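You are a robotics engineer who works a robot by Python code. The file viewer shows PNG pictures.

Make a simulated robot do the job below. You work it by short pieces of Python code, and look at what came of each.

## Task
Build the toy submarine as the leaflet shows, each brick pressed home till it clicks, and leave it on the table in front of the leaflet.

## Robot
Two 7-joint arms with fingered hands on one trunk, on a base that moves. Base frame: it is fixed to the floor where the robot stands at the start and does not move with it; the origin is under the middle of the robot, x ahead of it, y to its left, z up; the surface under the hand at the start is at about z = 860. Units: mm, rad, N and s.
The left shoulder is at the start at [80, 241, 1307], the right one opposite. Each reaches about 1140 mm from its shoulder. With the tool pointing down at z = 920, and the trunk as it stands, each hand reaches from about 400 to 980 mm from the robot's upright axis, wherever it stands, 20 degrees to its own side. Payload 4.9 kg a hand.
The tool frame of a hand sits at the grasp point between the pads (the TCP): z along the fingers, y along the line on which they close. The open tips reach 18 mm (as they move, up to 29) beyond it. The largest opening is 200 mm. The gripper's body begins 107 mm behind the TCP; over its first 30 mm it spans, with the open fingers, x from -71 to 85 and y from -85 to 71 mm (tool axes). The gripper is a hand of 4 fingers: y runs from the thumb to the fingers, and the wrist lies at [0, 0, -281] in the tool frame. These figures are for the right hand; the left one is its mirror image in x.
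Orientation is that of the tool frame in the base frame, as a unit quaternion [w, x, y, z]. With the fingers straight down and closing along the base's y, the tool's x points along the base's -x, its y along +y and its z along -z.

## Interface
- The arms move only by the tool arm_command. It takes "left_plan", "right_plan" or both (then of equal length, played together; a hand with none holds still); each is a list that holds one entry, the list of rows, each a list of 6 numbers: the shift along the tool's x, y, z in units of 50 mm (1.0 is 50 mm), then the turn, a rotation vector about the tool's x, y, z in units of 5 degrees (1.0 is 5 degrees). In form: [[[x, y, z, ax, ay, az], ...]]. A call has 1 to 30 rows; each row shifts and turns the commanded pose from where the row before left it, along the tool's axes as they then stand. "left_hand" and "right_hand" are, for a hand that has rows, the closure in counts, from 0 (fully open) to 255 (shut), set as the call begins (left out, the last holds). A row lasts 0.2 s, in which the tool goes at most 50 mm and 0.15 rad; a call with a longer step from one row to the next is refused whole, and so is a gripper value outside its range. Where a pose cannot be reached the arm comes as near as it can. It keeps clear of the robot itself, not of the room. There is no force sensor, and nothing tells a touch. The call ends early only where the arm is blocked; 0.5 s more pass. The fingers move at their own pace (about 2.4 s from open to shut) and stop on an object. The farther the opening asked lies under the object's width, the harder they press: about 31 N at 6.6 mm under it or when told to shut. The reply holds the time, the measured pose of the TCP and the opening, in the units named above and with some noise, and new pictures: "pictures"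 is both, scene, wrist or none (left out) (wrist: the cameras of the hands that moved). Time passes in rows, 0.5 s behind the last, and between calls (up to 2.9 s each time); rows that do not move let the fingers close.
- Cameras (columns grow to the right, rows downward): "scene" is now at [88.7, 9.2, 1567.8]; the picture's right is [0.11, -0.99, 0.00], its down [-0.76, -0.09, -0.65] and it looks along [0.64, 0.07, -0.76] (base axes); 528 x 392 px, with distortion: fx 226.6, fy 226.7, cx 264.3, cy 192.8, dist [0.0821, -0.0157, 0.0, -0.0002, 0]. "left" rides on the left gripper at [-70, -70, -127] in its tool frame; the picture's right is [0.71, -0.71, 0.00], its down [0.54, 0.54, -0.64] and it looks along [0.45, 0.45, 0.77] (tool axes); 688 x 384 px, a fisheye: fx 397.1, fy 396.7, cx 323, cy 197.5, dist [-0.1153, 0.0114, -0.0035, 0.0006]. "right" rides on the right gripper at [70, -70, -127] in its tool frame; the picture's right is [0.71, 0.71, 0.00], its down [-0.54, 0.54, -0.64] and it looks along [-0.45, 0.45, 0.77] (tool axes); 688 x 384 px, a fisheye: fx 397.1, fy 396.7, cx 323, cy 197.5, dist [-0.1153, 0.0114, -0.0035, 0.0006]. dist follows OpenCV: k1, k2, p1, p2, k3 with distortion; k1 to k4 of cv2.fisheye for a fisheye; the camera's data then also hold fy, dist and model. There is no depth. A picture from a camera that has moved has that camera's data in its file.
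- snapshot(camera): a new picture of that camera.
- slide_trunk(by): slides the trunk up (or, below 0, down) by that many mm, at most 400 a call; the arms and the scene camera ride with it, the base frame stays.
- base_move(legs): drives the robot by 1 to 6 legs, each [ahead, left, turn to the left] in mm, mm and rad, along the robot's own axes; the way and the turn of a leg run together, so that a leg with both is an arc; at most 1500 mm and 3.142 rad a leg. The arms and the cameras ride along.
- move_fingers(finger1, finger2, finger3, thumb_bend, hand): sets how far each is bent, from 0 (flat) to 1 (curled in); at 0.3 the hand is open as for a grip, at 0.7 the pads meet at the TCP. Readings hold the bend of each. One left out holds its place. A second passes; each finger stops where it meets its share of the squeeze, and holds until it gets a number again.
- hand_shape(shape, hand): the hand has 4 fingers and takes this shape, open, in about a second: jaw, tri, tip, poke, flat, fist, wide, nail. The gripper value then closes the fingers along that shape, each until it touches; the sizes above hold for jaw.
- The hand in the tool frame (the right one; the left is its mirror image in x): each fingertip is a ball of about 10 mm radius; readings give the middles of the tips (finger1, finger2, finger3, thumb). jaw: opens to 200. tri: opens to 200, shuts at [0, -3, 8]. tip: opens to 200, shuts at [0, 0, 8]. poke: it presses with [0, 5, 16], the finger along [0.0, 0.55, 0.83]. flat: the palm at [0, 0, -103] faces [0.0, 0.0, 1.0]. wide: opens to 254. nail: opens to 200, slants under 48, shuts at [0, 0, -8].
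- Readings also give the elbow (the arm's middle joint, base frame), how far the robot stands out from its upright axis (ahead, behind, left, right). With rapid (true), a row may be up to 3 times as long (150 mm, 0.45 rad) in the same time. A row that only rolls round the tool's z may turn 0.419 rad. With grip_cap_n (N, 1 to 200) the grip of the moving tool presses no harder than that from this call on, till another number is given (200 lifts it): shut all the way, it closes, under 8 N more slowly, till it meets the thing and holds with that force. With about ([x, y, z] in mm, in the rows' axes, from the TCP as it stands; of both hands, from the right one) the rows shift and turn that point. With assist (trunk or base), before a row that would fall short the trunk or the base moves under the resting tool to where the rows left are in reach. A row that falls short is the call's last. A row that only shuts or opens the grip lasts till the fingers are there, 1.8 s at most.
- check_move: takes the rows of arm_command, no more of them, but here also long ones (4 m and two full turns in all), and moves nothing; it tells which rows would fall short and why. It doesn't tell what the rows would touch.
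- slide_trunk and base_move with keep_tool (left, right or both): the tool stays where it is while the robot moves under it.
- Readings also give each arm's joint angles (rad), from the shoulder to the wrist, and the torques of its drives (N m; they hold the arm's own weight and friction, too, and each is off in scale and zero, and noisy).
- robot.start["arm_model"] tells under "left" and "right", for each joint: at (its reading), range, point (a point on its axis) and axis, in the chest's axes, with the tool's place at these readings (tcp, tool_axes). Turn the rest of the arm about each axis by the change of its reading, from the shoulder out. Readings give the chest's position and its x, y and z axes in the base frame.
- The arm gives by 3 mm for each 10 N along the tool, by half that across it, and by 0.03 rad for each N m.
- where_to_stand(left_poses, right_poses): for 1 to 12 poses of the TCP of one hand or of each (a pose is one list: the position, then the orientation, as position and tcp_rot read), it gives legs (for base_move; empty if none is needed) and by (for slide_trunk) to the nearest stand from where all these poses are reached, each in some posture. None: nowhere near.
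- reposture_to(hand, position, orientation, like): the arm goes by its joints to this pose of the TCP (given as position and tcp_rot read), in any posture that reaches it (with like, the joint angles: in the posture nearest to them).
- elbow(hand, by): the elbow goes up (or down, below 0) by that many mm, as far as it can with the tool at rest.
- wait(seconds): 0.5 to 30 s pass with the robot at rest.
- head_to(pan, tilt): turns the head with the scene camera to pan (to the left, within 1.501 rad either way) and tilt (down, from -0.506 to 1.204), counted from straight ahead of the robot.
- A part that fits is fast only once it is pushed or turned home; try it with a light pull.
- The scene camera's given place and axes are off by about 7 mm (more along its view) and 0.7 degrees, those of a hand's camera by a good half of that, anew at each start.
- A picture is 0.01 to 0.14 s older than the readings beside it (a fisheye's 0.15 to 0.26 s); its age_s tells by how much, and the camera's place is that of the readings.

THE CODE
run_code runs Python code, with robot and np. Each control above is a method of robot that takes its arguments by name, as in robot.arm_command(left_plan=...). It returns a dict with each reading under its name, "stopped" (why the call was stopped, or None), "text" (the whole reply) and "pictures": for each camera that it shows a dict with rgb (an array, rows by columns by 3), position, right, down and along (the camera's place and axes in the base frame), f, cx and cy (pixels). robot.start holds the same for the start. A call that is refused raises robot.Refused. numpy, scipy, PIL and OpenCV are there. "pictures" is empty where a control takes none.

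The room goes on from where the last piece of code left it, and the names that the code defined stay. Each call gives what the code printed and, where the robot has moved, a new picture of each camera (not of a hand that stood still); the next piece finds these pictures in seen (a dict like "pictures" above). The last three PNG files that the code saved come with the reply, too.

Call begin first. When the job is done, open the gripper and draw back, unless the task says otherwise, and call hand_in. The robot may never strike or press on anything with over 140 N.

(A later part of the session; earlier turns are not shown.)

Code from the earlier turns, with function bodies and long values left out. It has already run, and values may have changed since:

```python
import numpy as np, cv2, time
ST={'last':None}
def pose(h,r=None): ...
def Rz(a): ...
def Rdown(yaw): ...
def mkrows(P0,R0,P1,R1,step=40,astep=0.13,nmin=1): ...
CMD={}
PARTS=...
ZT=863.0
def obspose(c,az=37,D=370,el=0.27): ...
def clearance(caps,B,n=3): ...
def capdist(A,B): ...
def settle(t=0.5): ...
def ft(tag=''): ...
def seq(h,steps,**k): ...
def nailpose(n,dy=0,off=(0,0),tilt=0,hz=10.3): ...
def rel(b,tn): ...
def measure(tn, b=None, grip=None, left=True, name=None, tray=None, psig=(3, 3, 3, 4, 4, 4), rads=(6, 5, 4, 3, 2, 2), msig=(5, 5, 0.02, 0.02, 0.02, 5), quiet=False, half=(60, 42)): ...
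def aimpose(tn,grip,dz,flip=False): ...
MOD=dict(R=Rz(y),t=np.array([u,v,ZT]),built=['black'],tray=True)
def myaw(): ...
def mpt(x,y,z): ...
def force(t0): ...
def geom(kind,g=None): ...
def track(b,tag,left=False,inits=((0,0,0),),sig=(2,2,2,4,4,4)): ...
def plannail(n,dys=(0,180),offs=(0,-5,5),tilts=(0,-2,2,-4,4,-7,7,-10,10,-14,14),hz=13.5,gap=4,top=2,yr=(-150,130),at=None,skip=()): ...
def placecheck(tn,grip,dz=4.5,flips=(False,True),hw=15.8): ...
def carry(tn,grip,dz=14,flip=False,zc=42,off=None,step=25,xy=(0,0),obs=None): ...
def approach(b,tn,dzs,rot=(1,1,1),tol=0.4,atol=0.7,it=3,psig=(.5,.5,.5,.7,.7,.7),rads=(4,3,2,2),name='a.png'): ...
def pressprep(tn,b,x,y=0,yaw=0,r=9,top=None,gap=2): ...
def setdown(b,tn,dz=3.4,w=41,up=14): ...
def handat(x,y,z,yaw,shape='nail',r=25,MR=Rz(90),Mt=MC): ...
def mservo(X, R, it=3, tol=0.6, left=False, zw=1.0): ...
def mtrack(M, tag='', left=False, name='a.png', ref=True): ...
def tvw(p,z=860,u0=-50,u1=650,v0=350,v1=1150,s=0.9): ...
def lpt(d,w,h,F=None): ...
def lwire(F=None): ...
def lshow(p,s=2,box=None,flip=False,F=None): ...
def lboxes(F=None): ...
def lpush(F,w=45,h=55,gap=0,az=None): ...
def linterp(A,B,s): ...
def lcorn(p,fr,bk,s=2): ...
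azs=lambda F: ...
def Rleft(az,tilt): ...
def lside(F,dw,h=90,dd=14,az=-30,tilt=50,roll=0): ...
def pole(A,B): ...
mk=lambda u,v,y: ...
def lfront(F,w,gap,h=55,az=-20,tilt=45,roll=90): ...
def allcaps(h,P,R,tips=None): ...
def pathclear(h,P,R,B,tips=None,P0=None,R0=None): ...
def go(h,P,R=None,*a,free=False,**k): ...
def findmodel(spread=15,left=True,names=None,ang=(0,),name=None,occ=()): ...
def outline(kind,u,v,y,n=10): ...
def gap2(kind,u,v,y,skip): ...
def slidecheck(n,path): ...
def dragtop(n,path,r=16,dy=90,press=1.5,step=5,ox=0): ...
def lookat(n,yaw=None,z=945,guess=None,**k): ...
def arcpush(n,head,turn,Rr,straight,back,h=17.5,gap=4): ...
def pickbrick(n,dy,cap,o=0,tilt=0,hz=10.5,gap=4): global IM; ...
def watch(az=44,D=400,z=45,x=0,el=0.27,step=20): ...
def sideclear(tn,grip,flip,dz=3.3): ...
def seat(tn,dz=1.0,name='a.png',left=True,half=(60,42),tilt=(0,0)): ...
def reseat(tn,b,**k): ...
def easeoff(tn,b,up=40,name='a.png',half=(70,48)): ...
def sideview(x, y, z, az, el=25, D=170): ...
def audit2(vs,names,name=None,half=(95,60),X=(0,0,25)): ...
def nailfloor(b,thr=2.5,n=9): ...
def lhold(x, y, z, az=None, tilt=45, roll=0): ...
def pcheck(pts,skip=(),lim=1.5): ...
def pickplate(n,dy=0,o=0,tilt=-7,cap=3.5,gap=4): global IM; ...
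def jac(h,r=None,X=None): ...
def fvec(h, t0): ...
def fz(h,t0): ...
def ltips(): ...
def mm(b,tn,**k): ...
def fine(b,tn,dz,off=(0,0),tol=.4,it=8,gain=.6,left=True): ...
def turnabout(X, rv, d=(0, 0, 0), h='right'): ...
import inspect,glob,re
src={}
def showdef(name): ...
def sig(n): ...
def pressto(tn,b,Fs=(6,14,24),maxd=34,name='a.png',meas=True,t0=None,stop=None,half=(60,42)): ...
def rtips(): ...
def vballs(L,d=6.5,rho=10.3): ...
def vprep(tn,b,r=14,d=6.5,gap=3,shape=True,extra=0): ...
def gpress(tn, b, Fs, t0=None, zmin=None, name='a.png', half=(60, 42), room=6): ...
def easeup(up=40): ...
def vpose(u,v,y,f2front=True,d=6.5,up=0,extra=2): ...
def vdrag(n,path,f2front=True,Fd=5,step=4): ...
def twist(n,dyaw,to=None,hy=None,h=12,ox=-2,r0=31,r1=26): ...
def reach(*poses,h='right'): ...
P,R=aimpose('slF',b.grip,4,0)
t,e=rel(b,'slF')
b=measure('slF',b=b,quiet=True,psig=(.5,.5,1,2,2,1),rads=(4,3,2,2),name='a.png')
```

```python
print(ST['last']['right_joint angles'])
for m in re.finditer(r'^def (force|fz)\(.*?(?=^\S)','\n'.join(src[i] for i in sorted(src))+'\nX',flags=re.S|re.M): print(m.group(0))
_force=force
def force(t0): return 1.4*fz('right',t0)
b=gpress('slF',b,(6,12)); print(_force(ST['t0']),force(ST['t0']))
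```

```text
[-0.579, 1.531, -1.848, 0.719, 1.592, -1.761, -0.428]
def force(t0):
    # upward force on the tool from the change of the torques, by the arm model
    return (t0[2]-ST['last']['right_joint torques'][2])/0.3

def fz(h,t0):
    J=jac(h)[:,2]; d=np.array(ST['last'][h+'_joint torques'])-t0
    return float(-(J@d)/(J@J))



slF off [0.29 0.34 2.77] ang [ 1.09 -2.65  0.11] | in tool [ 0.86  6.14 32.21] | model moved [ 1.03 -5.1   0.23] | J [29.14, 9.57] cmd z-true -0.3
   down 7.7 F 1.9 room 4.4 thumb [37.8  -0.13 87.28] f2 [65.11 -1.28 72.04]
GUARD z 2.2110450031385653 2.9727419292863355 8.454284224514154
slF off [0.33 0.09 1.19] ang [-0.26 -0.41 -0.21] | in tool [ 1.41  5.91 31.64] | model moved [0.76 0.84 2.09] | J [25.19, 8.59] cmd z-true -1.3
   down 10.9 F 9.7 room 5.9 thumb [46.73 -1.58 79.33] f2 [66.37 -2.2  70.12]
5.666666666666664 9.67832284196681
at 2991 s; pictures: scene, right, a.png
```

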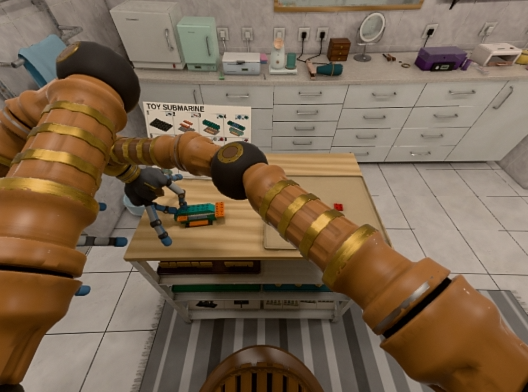

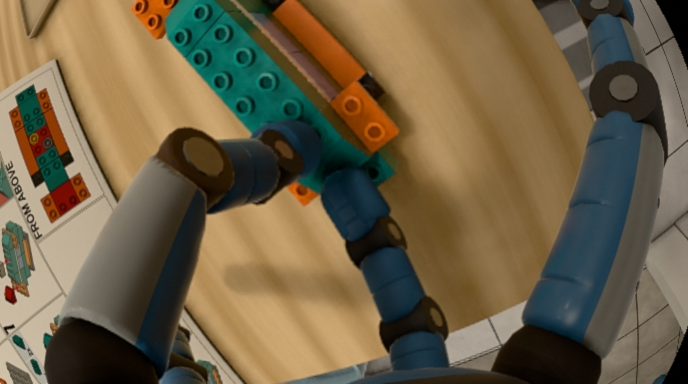

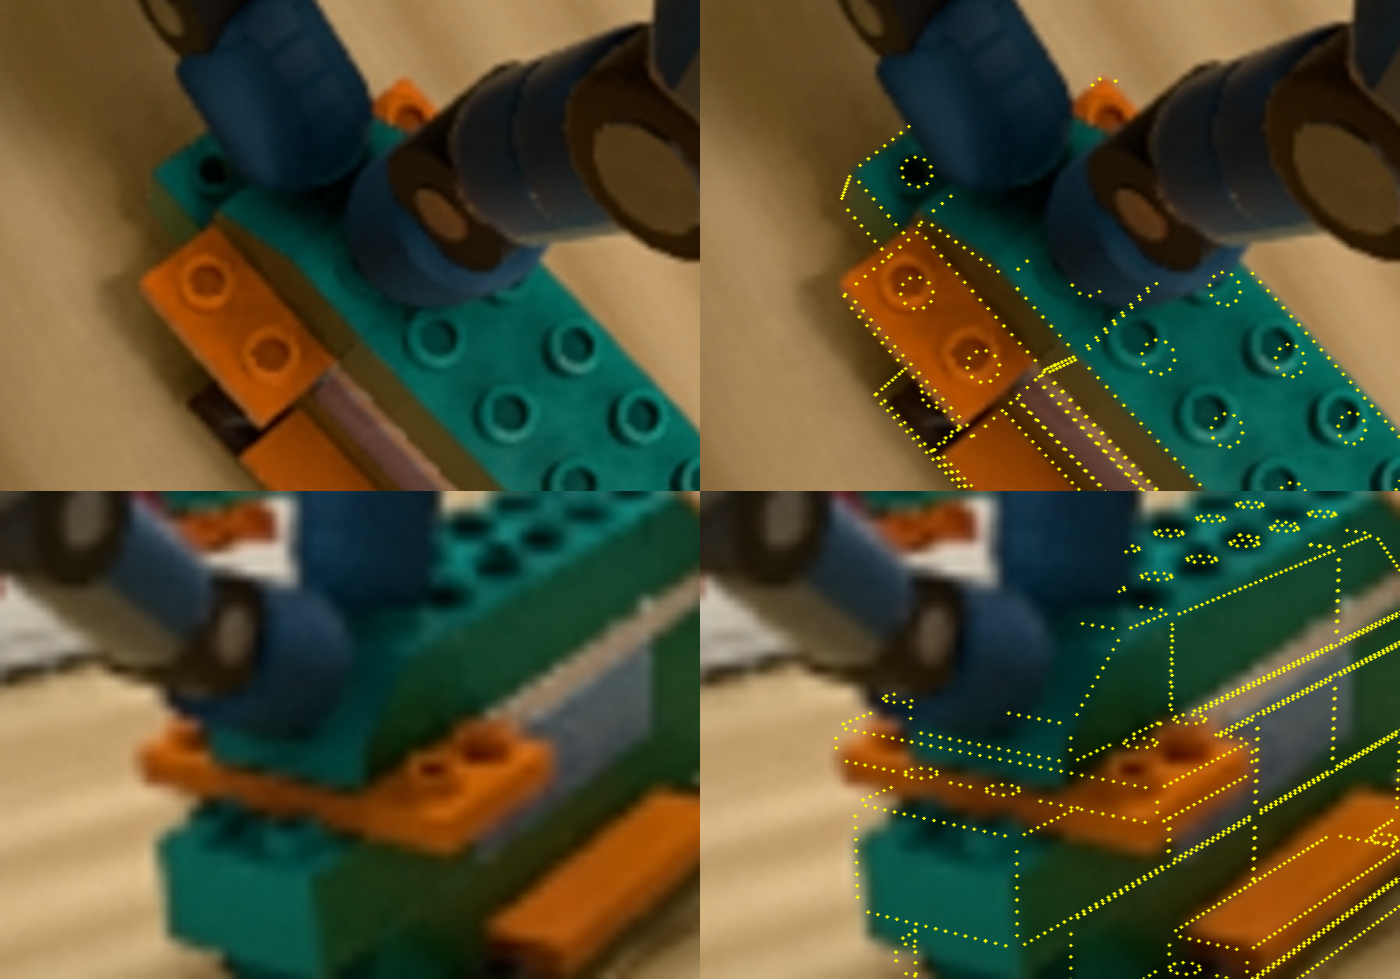

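```python
ft()
for i in range(3): seq('right',[[0,0,1.]]*5)
seq('right',[[0,0,2]]*3+[[0,0,5]]*4); settle(); ft()
vs=findmodel(spread=10,ang=(0,-3))
b=seat('slF',1.5,half=(70,48))
```

```text
2990.3 fingers 125.4 [0.08, 0.68, 0.0, 0.7] [[138.2, -0.5, -9.8], [-0.1, 14.8, 7.9], [-140.1, 0.2, -8.3], [-0.3, -6.9, 7.9]]
 2997.0 fingers 126.5 [0.08, 0.68, 0.0, 0.68] [[138.2, -0.5, -9.8], [0.1, 14.9, 7.9], [-140.1, 0.2, -8.3], [-0.4, -15.1, 8.6]]
model scores [45, 44, 40, 35] final 61 moved [-2.26  0.05] at [144.75 675.2  860.78] yaw 97.1
slF off [0.19 0.21 1.06] ang [ 0.3  -0.03 -0.27] | in tool [ 0.79 23.79 66.27] | model moved [ 0.03 -0.02  0.01] | J [29.22, 10.61] cmd z-true 0.8
at 2997 s; pictures: scene, right, a.png
```

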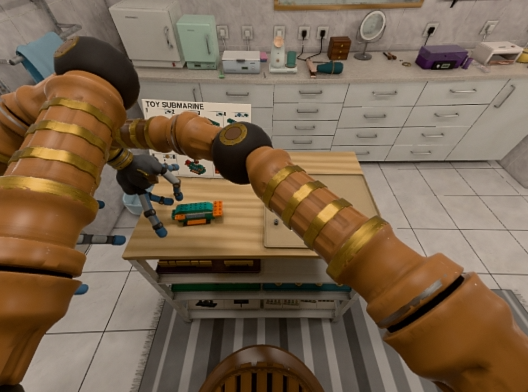

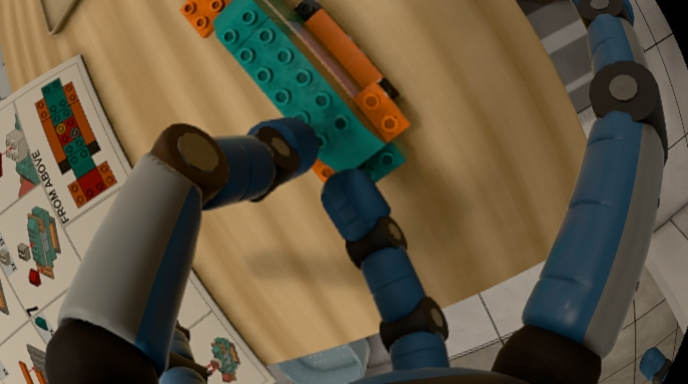

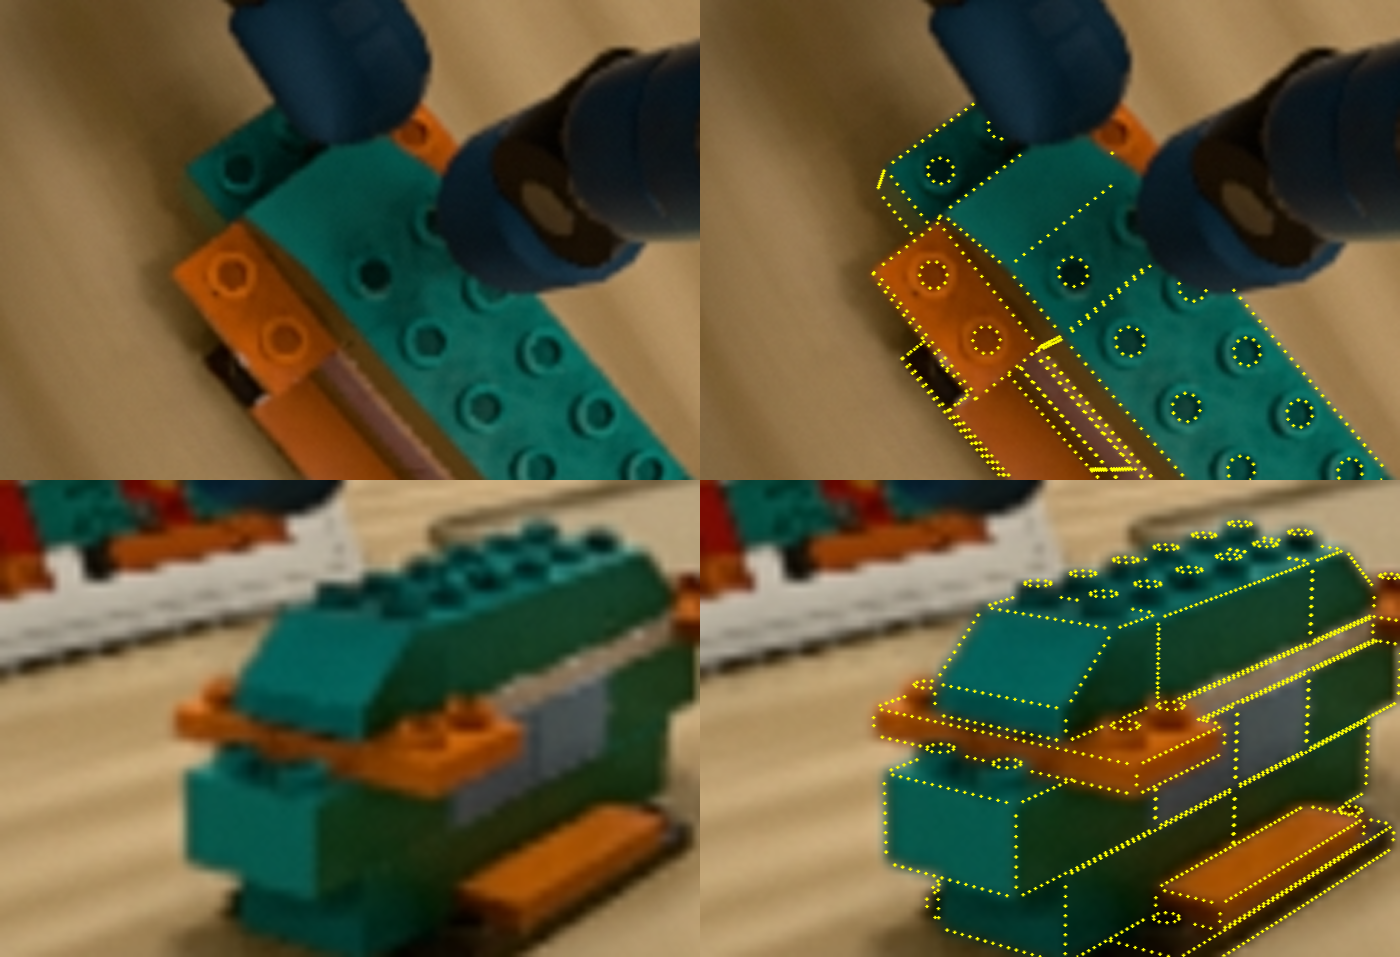

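```python
go('right',CMD['right'][0]+[0,-15,20],quiet=True,step=20)
go('right',mpt(30,0,135),Rdown(myaw()-90),quiet=True,step=20)
b=pressprep('slF',b,41,0,yaw=0,r=9,gap=-1)
print(rtips()[[1,3]])
b=gpress('slF',b,(8,20,32),room=7)
```

```text
[0.08, 0.7, 0.0, 0.7] f2 [-0.3, 9.8, 8.2] th [0.0, -9.7, 9.0]
slF off [ 0.08 -0.05  0.7 ] ang [ 0.29 -0.41  0.03] | in tool [-6.45 -2.12 61.76] | model moved [-0.44 -0.37 -0.17] | J [26.27, 16.33] cmd z-true 0.6
slF off [-0.26 -0.05  0.81] ang [ 0.59  0.5  -0.12] | in tool [-6.55 -0.25 43.99] | model moved [0.61 0.56 0.09] | J [26.68, 16.06] cmd z-true 1.2
slF off [-0.47 -0.11  0.85] ang [ 0.33  0.79 -0.25] | in tool [-6.72  0.37 44.41] | model moved [-0.32  0.47  0.02] | J [26.2, 16.31] cmd z-true 1.2
tips at [41.15 -0.58 87.89]
[[ 41.27   9.17  88.32]
 [ 41.03 -10.33  87.45]]
slF off [-0.13  0.23  0.98] ang [-0.11  1.19 -0.46] | in tool [-6.66  1.4  40.9 ] | model moved [ 0.7  -0.69  0.  ] | J [22.59, 12.07] cmd z-true -2.3
   down 6.9 F 10.2 room 7.2 thumb [ 41.23 -11.05  85.87] f2 [41.27 10.75 85.22]
slF off [-0.41 -0.09  0.63] ang [ 0.33  1.48 -0.1 ] | in tool [-6.59  0.51 41.34] | model moved [-0.39 -0.55 -0.02] | J [18.93, 8.46] cmd z-true -6.3
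   down 10.8 F 19.8 room 6.5 thumb [41.25 -9.67 85.59] f2 [41.2   8.63 85.76]
slF off [-0.14 -0.14  0.57] ang [0.6  2.53 0.36] | in tool [-6.54  1.59 40.7 ] | model moved [-0.04  0.36 -0.13] | J [13.83, 4.35] cmd z-true -11.6
   down 16.8 F 32.0 room 5.9 thumb [41.69 -9.43 84.22] f2 [41.06  6.97 84.56]
at 3015 s; pictures: scene, right, a.png
```

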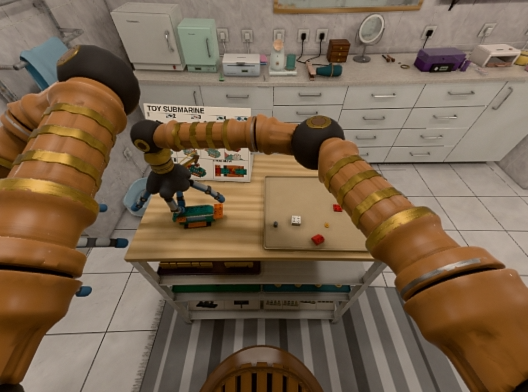

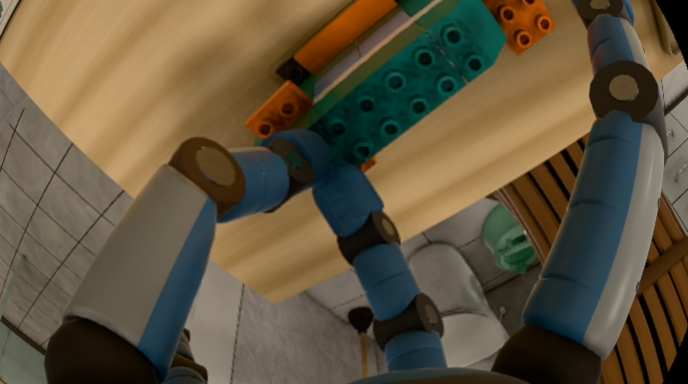

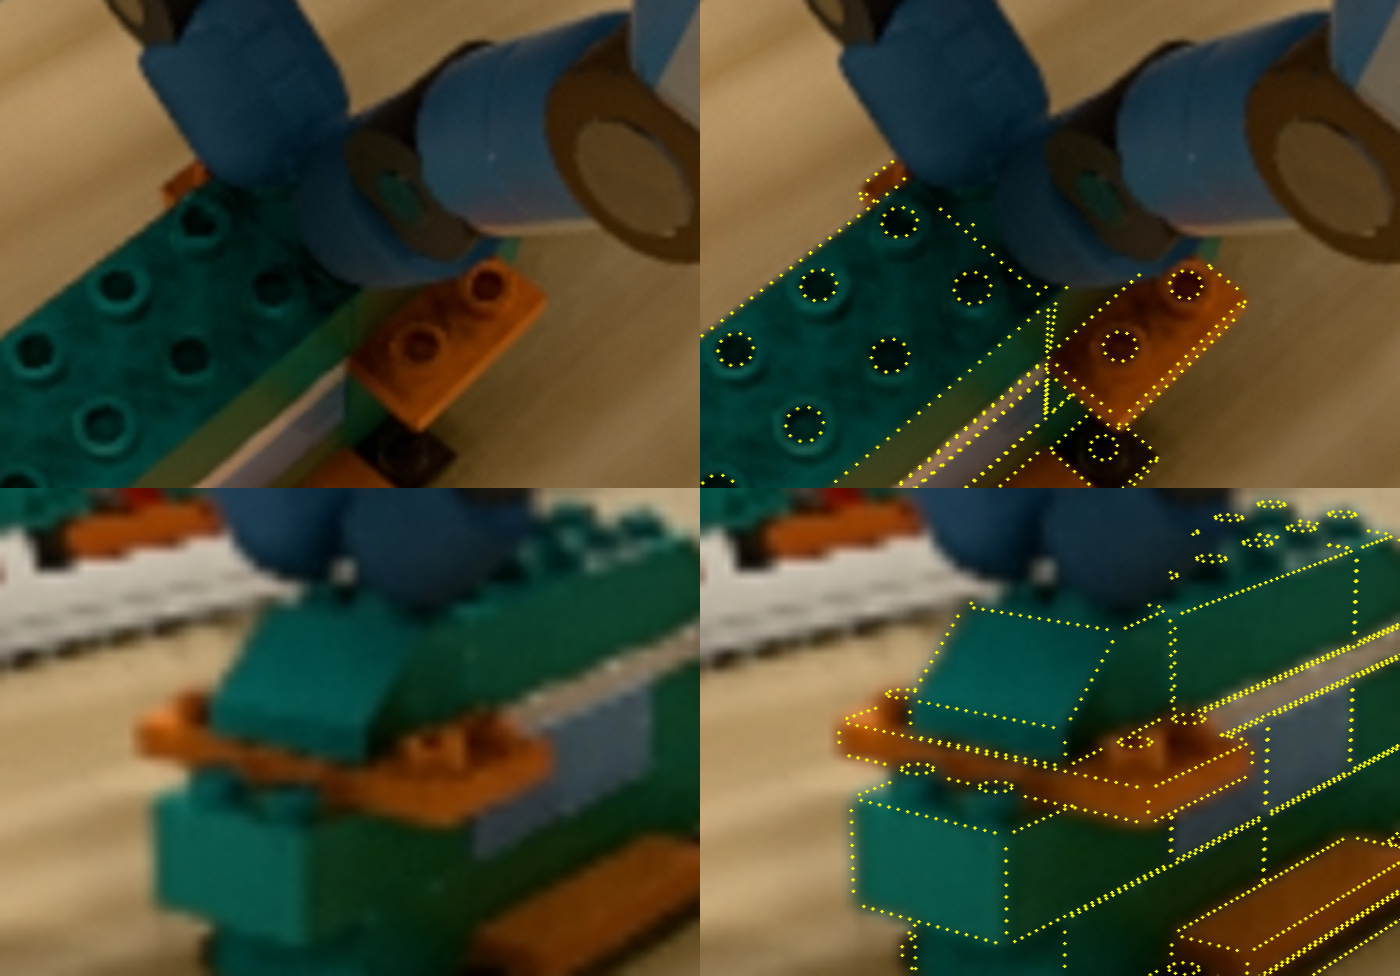

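```python
b=gpress('slF',b,(44,),t0=ST['t0'])
easeup(30)
go('right',mpt(75,25,115),Rdown(myaw()),quiet=True,step=20); settle()
vs=findmodel(spread=10)
b=seat('slF',0.2,half=(70,48))
```

```text
slF off [-0.31  0.06  0.42] ang [0.59 2.14 0.11] | in tool [-6.12  6.18 40.09] | model moved [0.38 1.31 0.11] | J [6.46, -1.54] cmd z-true -18.6
   down 7.7 F 49.5 room 5.5 thumb [41.33 -9.81 83.9 ] f2 [41.14  4.8  84.47]
model scores [19, 13, 10, 10] final 38 moved [-7.41 -2.51] at [137.88 673.75 860.78] yaw 99.6
slF off [ 0.26 -0.01 -0.07] ang [-0.27 -1.37 -0.  ] | in tool [ 26.   -19.11  62.84] | model moved [ 0.07 -0.2  -0.  ] | J [26.16, 16.26] cmd z-true 1.1
at 3029 s; pictures: scene, right, a.png
```

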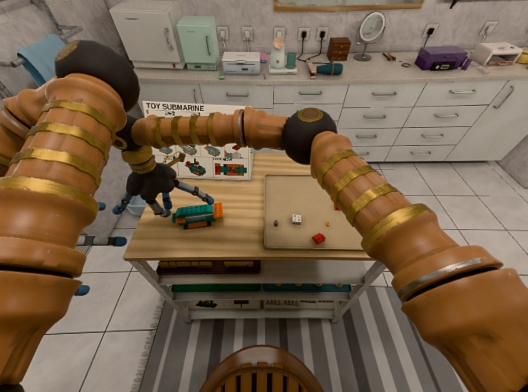

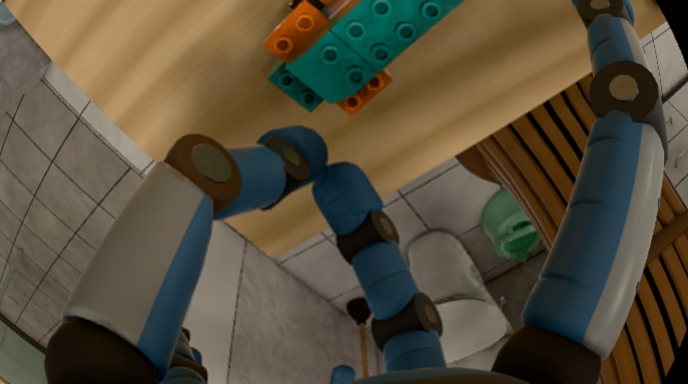

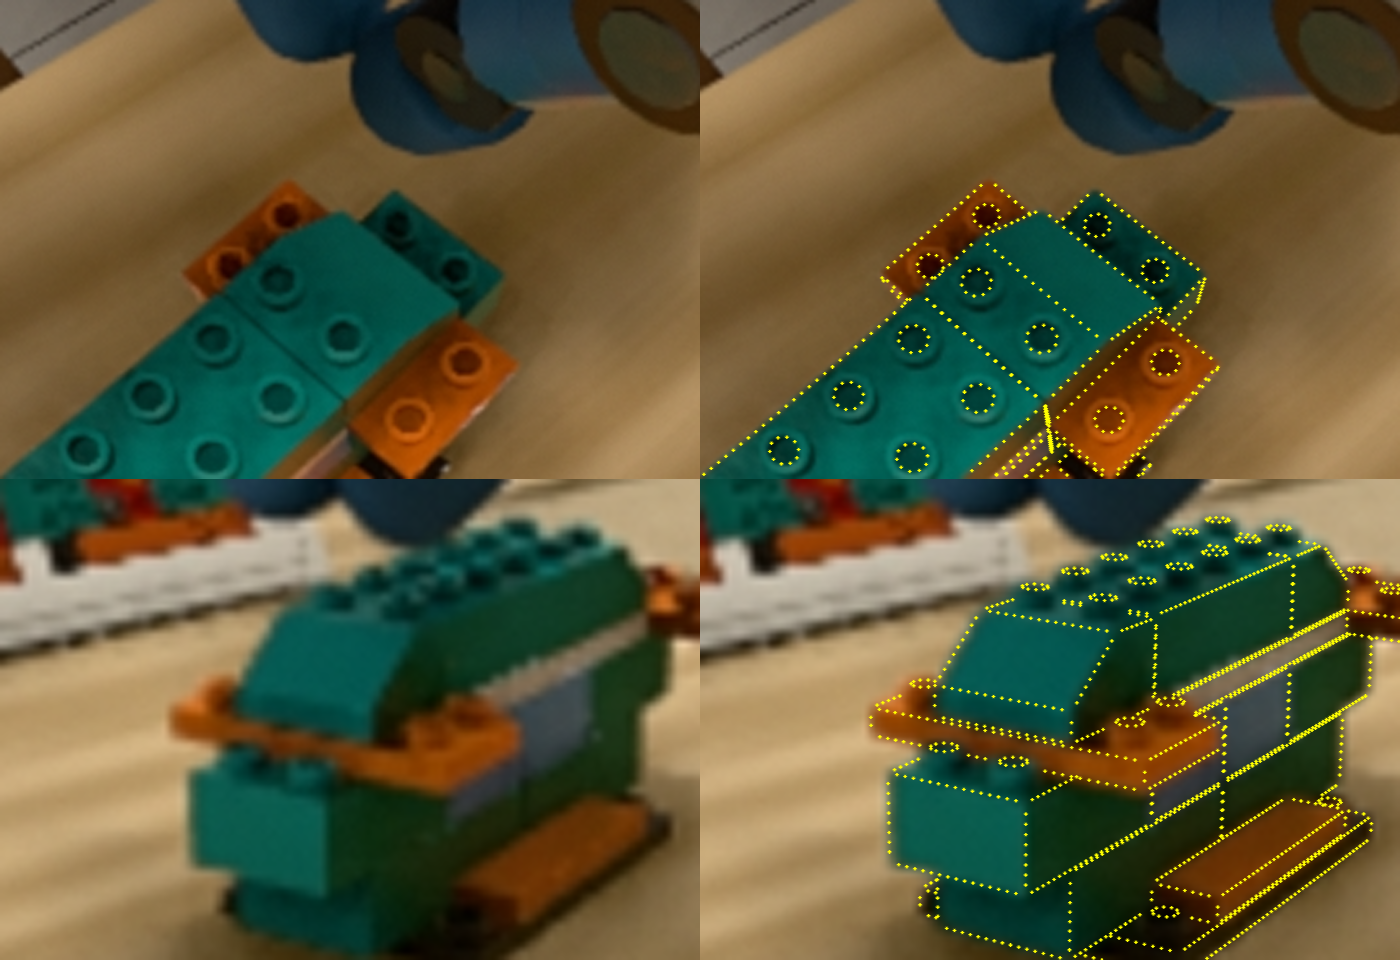

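```python
MOD['built'].append('slF'); MOD['built'].remove('slR')
watch(50,400,x=-10,z=55)
go('right',mpt(-40,0,125),Rdown(myaw()),quiet=True,step=20); settle()
b=seat('slR',0.1,name=None)
b=pressprep('slR',b,-41,0,yaw=0,r=9,gap=-2)
b=gpress('slR',b,(10,25,38),room=7)
easeup(35)
MOD['built'].append('slR')
go('right',mpt(-10,0,150),Rdown(myaw()),quiet=True,step=20); settle()
vs=findmodel(spread=10)
audit2(vs,['slR','top','slF','deck','orR','orF'],'a.png',X=(0,0,45))
```

```text
Traceback (most recent call last):
  File "code337", line 2, in <module>
    watch(50,400,x=-10,z=55)
    ~~~~~^^^^^^^^^^^^^^^^^^^
  File "code232", line 2, in watch
    P,R=obspose(mpt(x,0,z),az,D,el); go('left',P,R,step=step,quiet=True); ST['watch']=(P,R)
                                     ~~^^^^^^^^^^^^^^^^^^^^^^^^^^^^^^^^^
Short: other hand in the way: -13
at 3029 s; pictures: none, as the robot has not moved
```

```python
go('right',mpt(-40,0,125),Rdown(myaw()),quiet=True,step=20); settle()
watch(50,400,x=-10,z=55)
b=seat('slR',0.1,name=None)
b=pressprep('slR',b,-41,0,yaw=0,r=9,gap=-2)
b=gpress('slR',b,(10,25,38),room=7)
easeup(35)
MOD['built'].append('slR')
go('right',mpt(-20,-10,140),Rdown(myaw()),quiet=True,step=20); settle()
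vs=findmodel(spread=10)
audit2(vs,['slR','top','slF','deck','orR','orF'],'a.png',X=(0,0,45))
```

```text
left err [ 1.83  0.03 -0.  ] [(67.2, 'table', 'th')]
slR off [ 0.21 -0.02  0.03] ang [ 0.24 -0.24 -0.11] | in tool [ 6.62 -3.5  72.43] | model moved [ 1.19 -0.24  0.07] | J [24.34, 17.46] cmd z-true 1.3
[0.08, 0.7, 0.0, 0.7] f2 [0.1, 8.9, 7.9] th [0.6, -10.2, 8.3]
slR off [ 0.51 -0.07  0.23] ang [ 0.26 -0.92 -0.26] | in tool [ 7.38 -1.5  60.96] | model moved [ 0.42  0.04 -0.16] | J [24.9, 17.39] cmd z-true 1.4
slR off [ 0.58 -0.01  0.37] ang [ 0.03 -1.42 -0.32] | in tool [ 6.9  -0.34 44.42] | model moved [-1.03  0.61  0.04] | J [24.82, 17.23] cmd z-true 0.6
slR off [ 0.53 -0.07  0.26] ang [-0.32 -1.72 -0.42] | in tool [ 7.27 -0.66 44.06] | model moved [0.74 0.02 0.02] | J [24.52, 17.59] cmd z-true 0.5
tips at [-40.55  -0.1   87.43]
slR off [ 0.48 -0.07  0.17] ang [-0.08 -1.31 -0.11] | in tool [ 7.02 -0.75 42.22] | model moved [-0.85  0.66  0.01] | J [21.89, 13.75] cmd z-true -3.2
   down 5.6 F 9.2 room 7.3 thumb [-40.71  -8.58  84.87] f2 [-40.69   9.51  85.73]
slR off [ 0.44 -0.05  0.3 ] ang [ 0.09 -1.01 -0.09] | in tool [ 7.57  0.82 42.03] | model moved [ 0.47 -0.94  0.01] | J [16.81, 8.32] cmd z-true -9.2
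   down 11.6 F 24.2 room 7.1 thumb [-39.57  -8.59  85.05] f2 [-39.74   7.31  85.63]
slR off [ 0.38 -0.06  0.31] ang [ 0.03 -0.81 -0.27] | in tool [ 7.63  0.38 41.61] | model moved [ 0.01 -0.13  0.04] | J [12.84, 2.76] cmd z-true -14.2
   down 17.0 F 37.5 room 7.0 thumb [-39.67  -8.09  84.67] f2 [-39.85   7.81  85.22]
model scores [46, 43, 26, 7] final 95 moved [-0.71  1.22] at [138.19 674.79 860.78] yaw 99.1
slR    [ 0.24  0.01 -0.04] [ 0.18 -0.86 -0.49]
top    [-0.1  -0.19  0.1 ] [-0.39 -0.55  0.1 ]
slF    [-0.07  0.13  0.08] [ 0.31  0.56 -0.32]
deck   [ 0.52 -0.16  0.43] [-0.81 -0.61 -0.28]
orR    [-0.12 -0.08  0.23] [-0.39  0.23 -0.2 ]
orF    [-0.37 -0.27 -0.14] [-0.4  -0.2   0.54]
at 3053 s; pictures: scene, right, left, a.png
```

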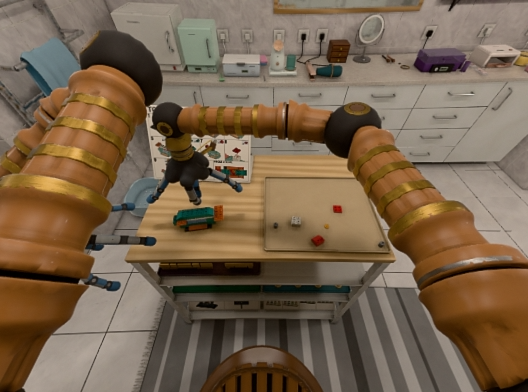

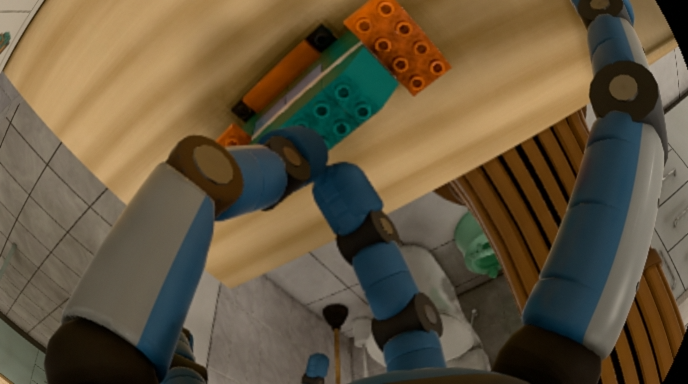

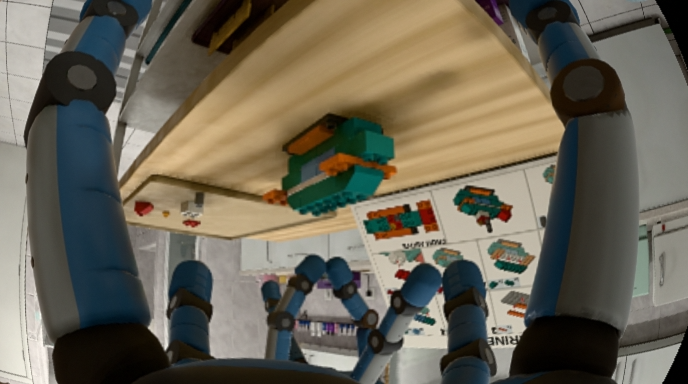

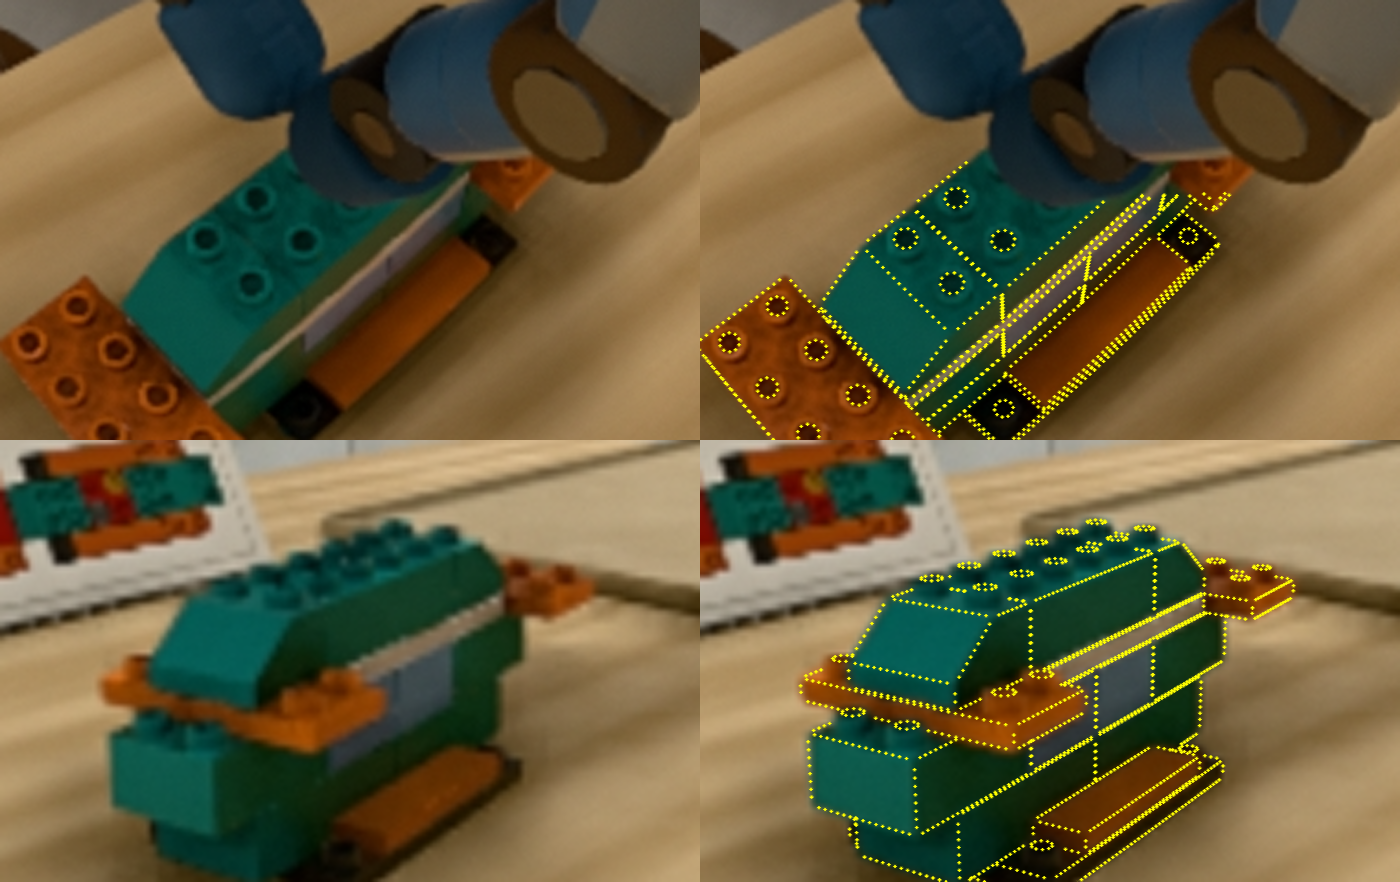

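```python
print(geom('rsl').keys(), {k:v for k,v in geom('rsl').items() if np.isscalar(v)})
for t in (-10,-12,-14): plannail('rslope',dys=(0,),offs=(-5,),tilts=(t,),hz=14)
for t in (-10,-12,-14):
    P,R=nailpose('rslope',0,(-5,0),t,hz=14); k,u,v,y=PARTS['rslope']
    placecheck('fin',((np.array([u,v,ZT])-P)@R,R.T@Rz(y)),flips=(0,))
```

```text
dict_keys(['E', 'planes', 'cyl', 'studs', 'h', 'a', 'b', 't']) {'h': 19.2, 'a': 15.805, 'b': 15.805, 't': 'slope'}
rslope (2.5, 0, 29, -5, -10, [(51.8, 'rimN'), (4.0, 'rimN'), (9.4, 'white'), (23.3, 'yellow')], (34.1, 21.0))
rslope (2.1, 0, 29, -5, -12, [(51.0, 'rimN'), (3.8, 'rimN'), (11.6, 'white'), (23.6, 'yellow')], (32.6, 25.6))
rslope (1.8, 0, 29, -5, -14, [(50.3, 'rimN'), (3.7, 'rimN'), (14.0, 'white'), (23.8, 'yellow')], (31.3, 30.1))
fin 0 [  0.   -10.    99.09] [[(33.8, 'rimL'), (3.6, 'MorR'), (10.1, 'MslF'), (3.5, 'MorR')], [(32.6, 'rimL'), (3.5, 'MorR'), (10.6, 'MslF'), (3.6, 'MorR')]]
fin 0 [  0.   -12.    99.09] [[(31.0, 'rimL'), (3.5, 'MorR'), (14.8, 'MslF'), (3.5, 'MorR')], [(29.6, 'rimL'), (3.5, 'MorR'), (15.4, 'MslF'), (3.5, 'MorR')]]
fin 0 [  0.   -14.    99.09] [[(28.3, 'table'), (3.5, 'MorR'), (19.5, 'MslF'), (3.5, 'MorR')], [(27.1, 'rimL'), (3.5, 'MorR'), (20.2, 'MslF'), (3.5, 'MorR')]]
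at 3053 s; pictures: none, as the robot has not moved
```

```python
go('right',[120,400,1000],Rdown(50),quiet=True)
b=pickbrick('rslope',0,3.5,o=-5,tilt=-11,hz=14)
seq('right',[[0,0,6]]+[[0,0,10]]*7); settle()
b=track(b,'lifted'); ft()
placecheck('fin',b.grip,flips=(0,)); sideclear('fin',b.grip,0)
```

```text
fit {('r0', 'rslope'): (135, 0.21), ('r0', 'tray'): (350, 0.23)}
rslope at [ 57.84 238.64 865.5 ] [-0.   -0.   29.46] moved [ 0.1  -0.13  0.18] | hand -cmd [-1.14 -3.46  1.37] dp [-1.34 -0.68  0.32 -0.04  0.03  0.02]
servo 1 true-P [-1.21  0.41 -0.37] [1.32, 16.4, 14.85, 2.36] misfit {}
servo 2 true-P [ 0.07 -0.17 -0.31] [0.88, 16.62, 14.78, 2.98] misfit {}
open t 3070.7 sc 33 z 0.1 in tool [-2.32  0.12  6.4 ] rot 0 tips [29.7 -7.9] [-30.1  -8.2] ball h 13.9 J [16.62, 14.78]
pinch t 3072.7 sc 22 z 0.4 in tool [-2.06 -0.23  6.  ] rot [-0.03  0.13 -0.46] tips [23.8 -8.9] [-23.8  -7.4] ball h 13.9 J [16.48, 14.94]
 3072.7 nail 29.7 [0.17, 0.71, 0.16, 0.59] [[129.3, 0.1, -0.5], [-0.4, 23.8, -8.9], [-129.8, 0.6, -0.8], [-0.1, -23.8, -7.4]]
up t 3073.6 sc 19 z 6.3 in tool [-1.86 -0.45  5.66] rot [-0.19  0.18 -0.21] tips [23.8 -8.9] [-23.8  -7.4] ball h 19.6 J [16.68, 15.34]
wait t 3074.6 sc 19 z 10.7 in tool [-1.75 -0.7   5.46] rot [ 0.16  0.06 -0.38] tips [23.8 -8.9] [-23.8  -7.4] ball h 23.8 J [16.08, 14.89]
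wait2 t 3076.1 sc 18 z 10.8 in tool [-1.66 -0.75  5.34] rot [ 0.16  0.22 -0.24] tips [23.8 -8.9] [-23.8  -7.4] ball h 23.8 J [16.47, 14.82]
lifted t 3078.6 sc 36 z 85.2 in tool [-1.85 -0.57  6.09] rot [ 0.8   1.12 -0.32] tips [23.8 -8.9] [-23.8  -7.4] ball h 98.9 J [16.35, 14.81]
 3078.6 nail 29.7 [0.17, 0.71, 0.16, 0.59] [[129.3, 0.1, -0.5], [-0.4, 23.8, -8.9], [-129.8, 0.6, -0.8], [-0.1, -23.8, -7.4]]
fin 0 [  0.51 -11.85  98.74] [[(25.5, 'table'), (3.2, 'MorR'), (3.0, 'MslF'), (2.8, 'MorR')], [(29.4, 'rimL'), (3.2, 'MorR'), (14.5, 'MslF'), (2.7, 'MorR')]]
side clearance [(24.3, 'table'), (2.2, 'MslF')]
at 3079 s; pictures: scene, right, b.png
```

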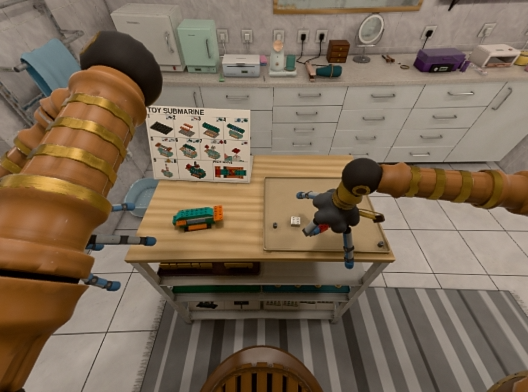

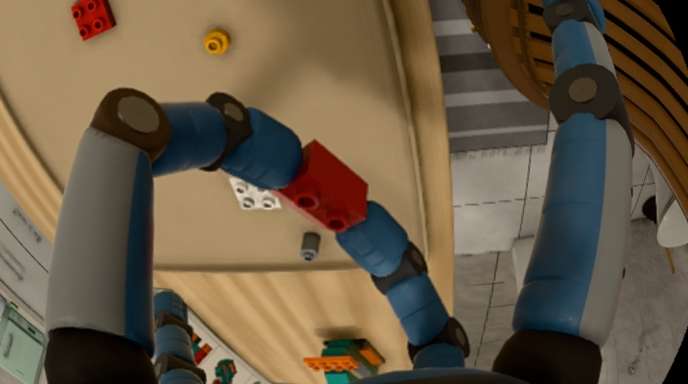

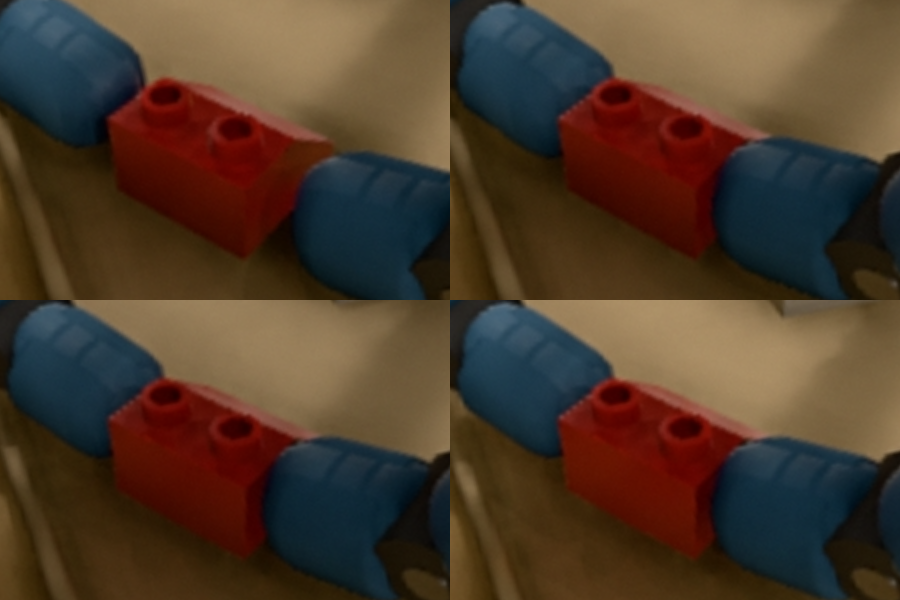

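```python
showdef('obspose')
for az,D in ((30,390),(22,380),(15,370)):
    P,R=obspose(mpt(-50,0,58),az,D,.27); print(az,np.round(P),clearance('left',P,R) if False else ''); reach((P,R),h='left')
    Pa,Ra=aimpose('fin',b.grip,4,0); print(capdist(allcaps('right',Pa,Ra),allcaps('left',P,R)))
```

```text
no def obspose
30 [-47. 737. 973.] 
left hand would fall short: row 1 (row 1: joint 4 at its end (1 is at the shoulder); short by 55.0 mm and 0.175 rad; the last pose is in reach with the trunk moved by 150.0 mm; with assist the robot looks for a place from which the rows are in reach)
left fingertips at the last pose, as now bent (base frame): [[591.0, 502.0, 924.0], [671.0, 403.0, 1013.0], [792.0, 501.0, 1013.0], [712.0, 600.0, 92
88.6305567991477
22 [-51. 705. 970.] 
left hand would fall short: row 1 (row 1: joint 4 at its end (1 is at the shoulder); short by 88.0 mm and 0.297 rad; the last pose is in reach with the trunk moved by 150.0 mm; with assist the robot looks for a place from which the rows are in reach)
left fingertips at the last pose, as now bent (base frame): [[577.0, 461.0, 922.0], [670.0, 374.0, 1011.0], [776.0, 488.0, 1010.0], [683.0, 574.0, 92
82.61488990206652
15 [-50. 678. 968.] 
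left hand would fall short: row 1, 2 (row 1: joint 4 at its end (1 is at the shoulder); short by 30.0 mm and 0.105 rad; the last pose is in reach with the trunk moved by 200.0 mm; with assist the robot looks for a place from which the rows are in reach)
left fingertips at the last pose, as now bent (base frame): [[571.0, 423.0, 919.0], [674.0, 349.0, 1008.0], [765.0, 474.0, 1008.0], [662.0, 549.0,
64.54256956707074
at 3079 s; pictures: scene
```

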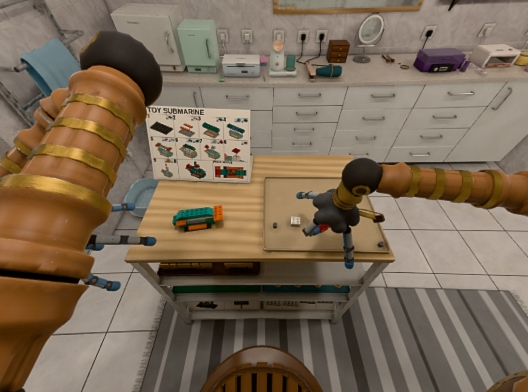

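```python
def inreach(P,R,h='left'):
    return 'every row is in reach' in robot.check_move(**{h+'_plan':[mkrows(*CMD[h],np.array(P,float),R,150,.5,1)]})['text']
Pa,Ra=aimpose('fin',b.grip,4,0); best=None
for az,D in ((34,350),(36,365),(38,370),(40,375),(42,380),(44,390),(46,400)):
    P,R=obspose(mpt(-45,0,58),az,D,.27); ok=inreach(P,R); d=capdist(allcaps('right',Pa,Ra),allcaps('left',P,R)); print(az,D,ok,round(d))
    if ok and d>25 and best is None: best=(az,D)
watch(*best,x=-45,z=58)
ST['off']=np.array([0,-1.,0])
b=carry('fin',b.grip,dz=24,flip=0,zc=100,xy=(-4,0),step=18)
```

```text
34 350 False 51
36 365 False 64
38 370 False 67
40 375 False 71
42 380 True 74
44 390 True 82
46 400 True 91
left err [1.86 0.84 3.31] [(49.3, 'table', 'th')]
fin off [-6.36  2.32 24.34] ang [ 1.35  0.23 -0.19] | in tool [-1.77 -0.6   6.06] | model moved [-0.16 -0.89 -0.12] | J [22.82, 17.99] cmd z-true -0.3
at 3088 s; pictures: scene, right, left, a.png
```

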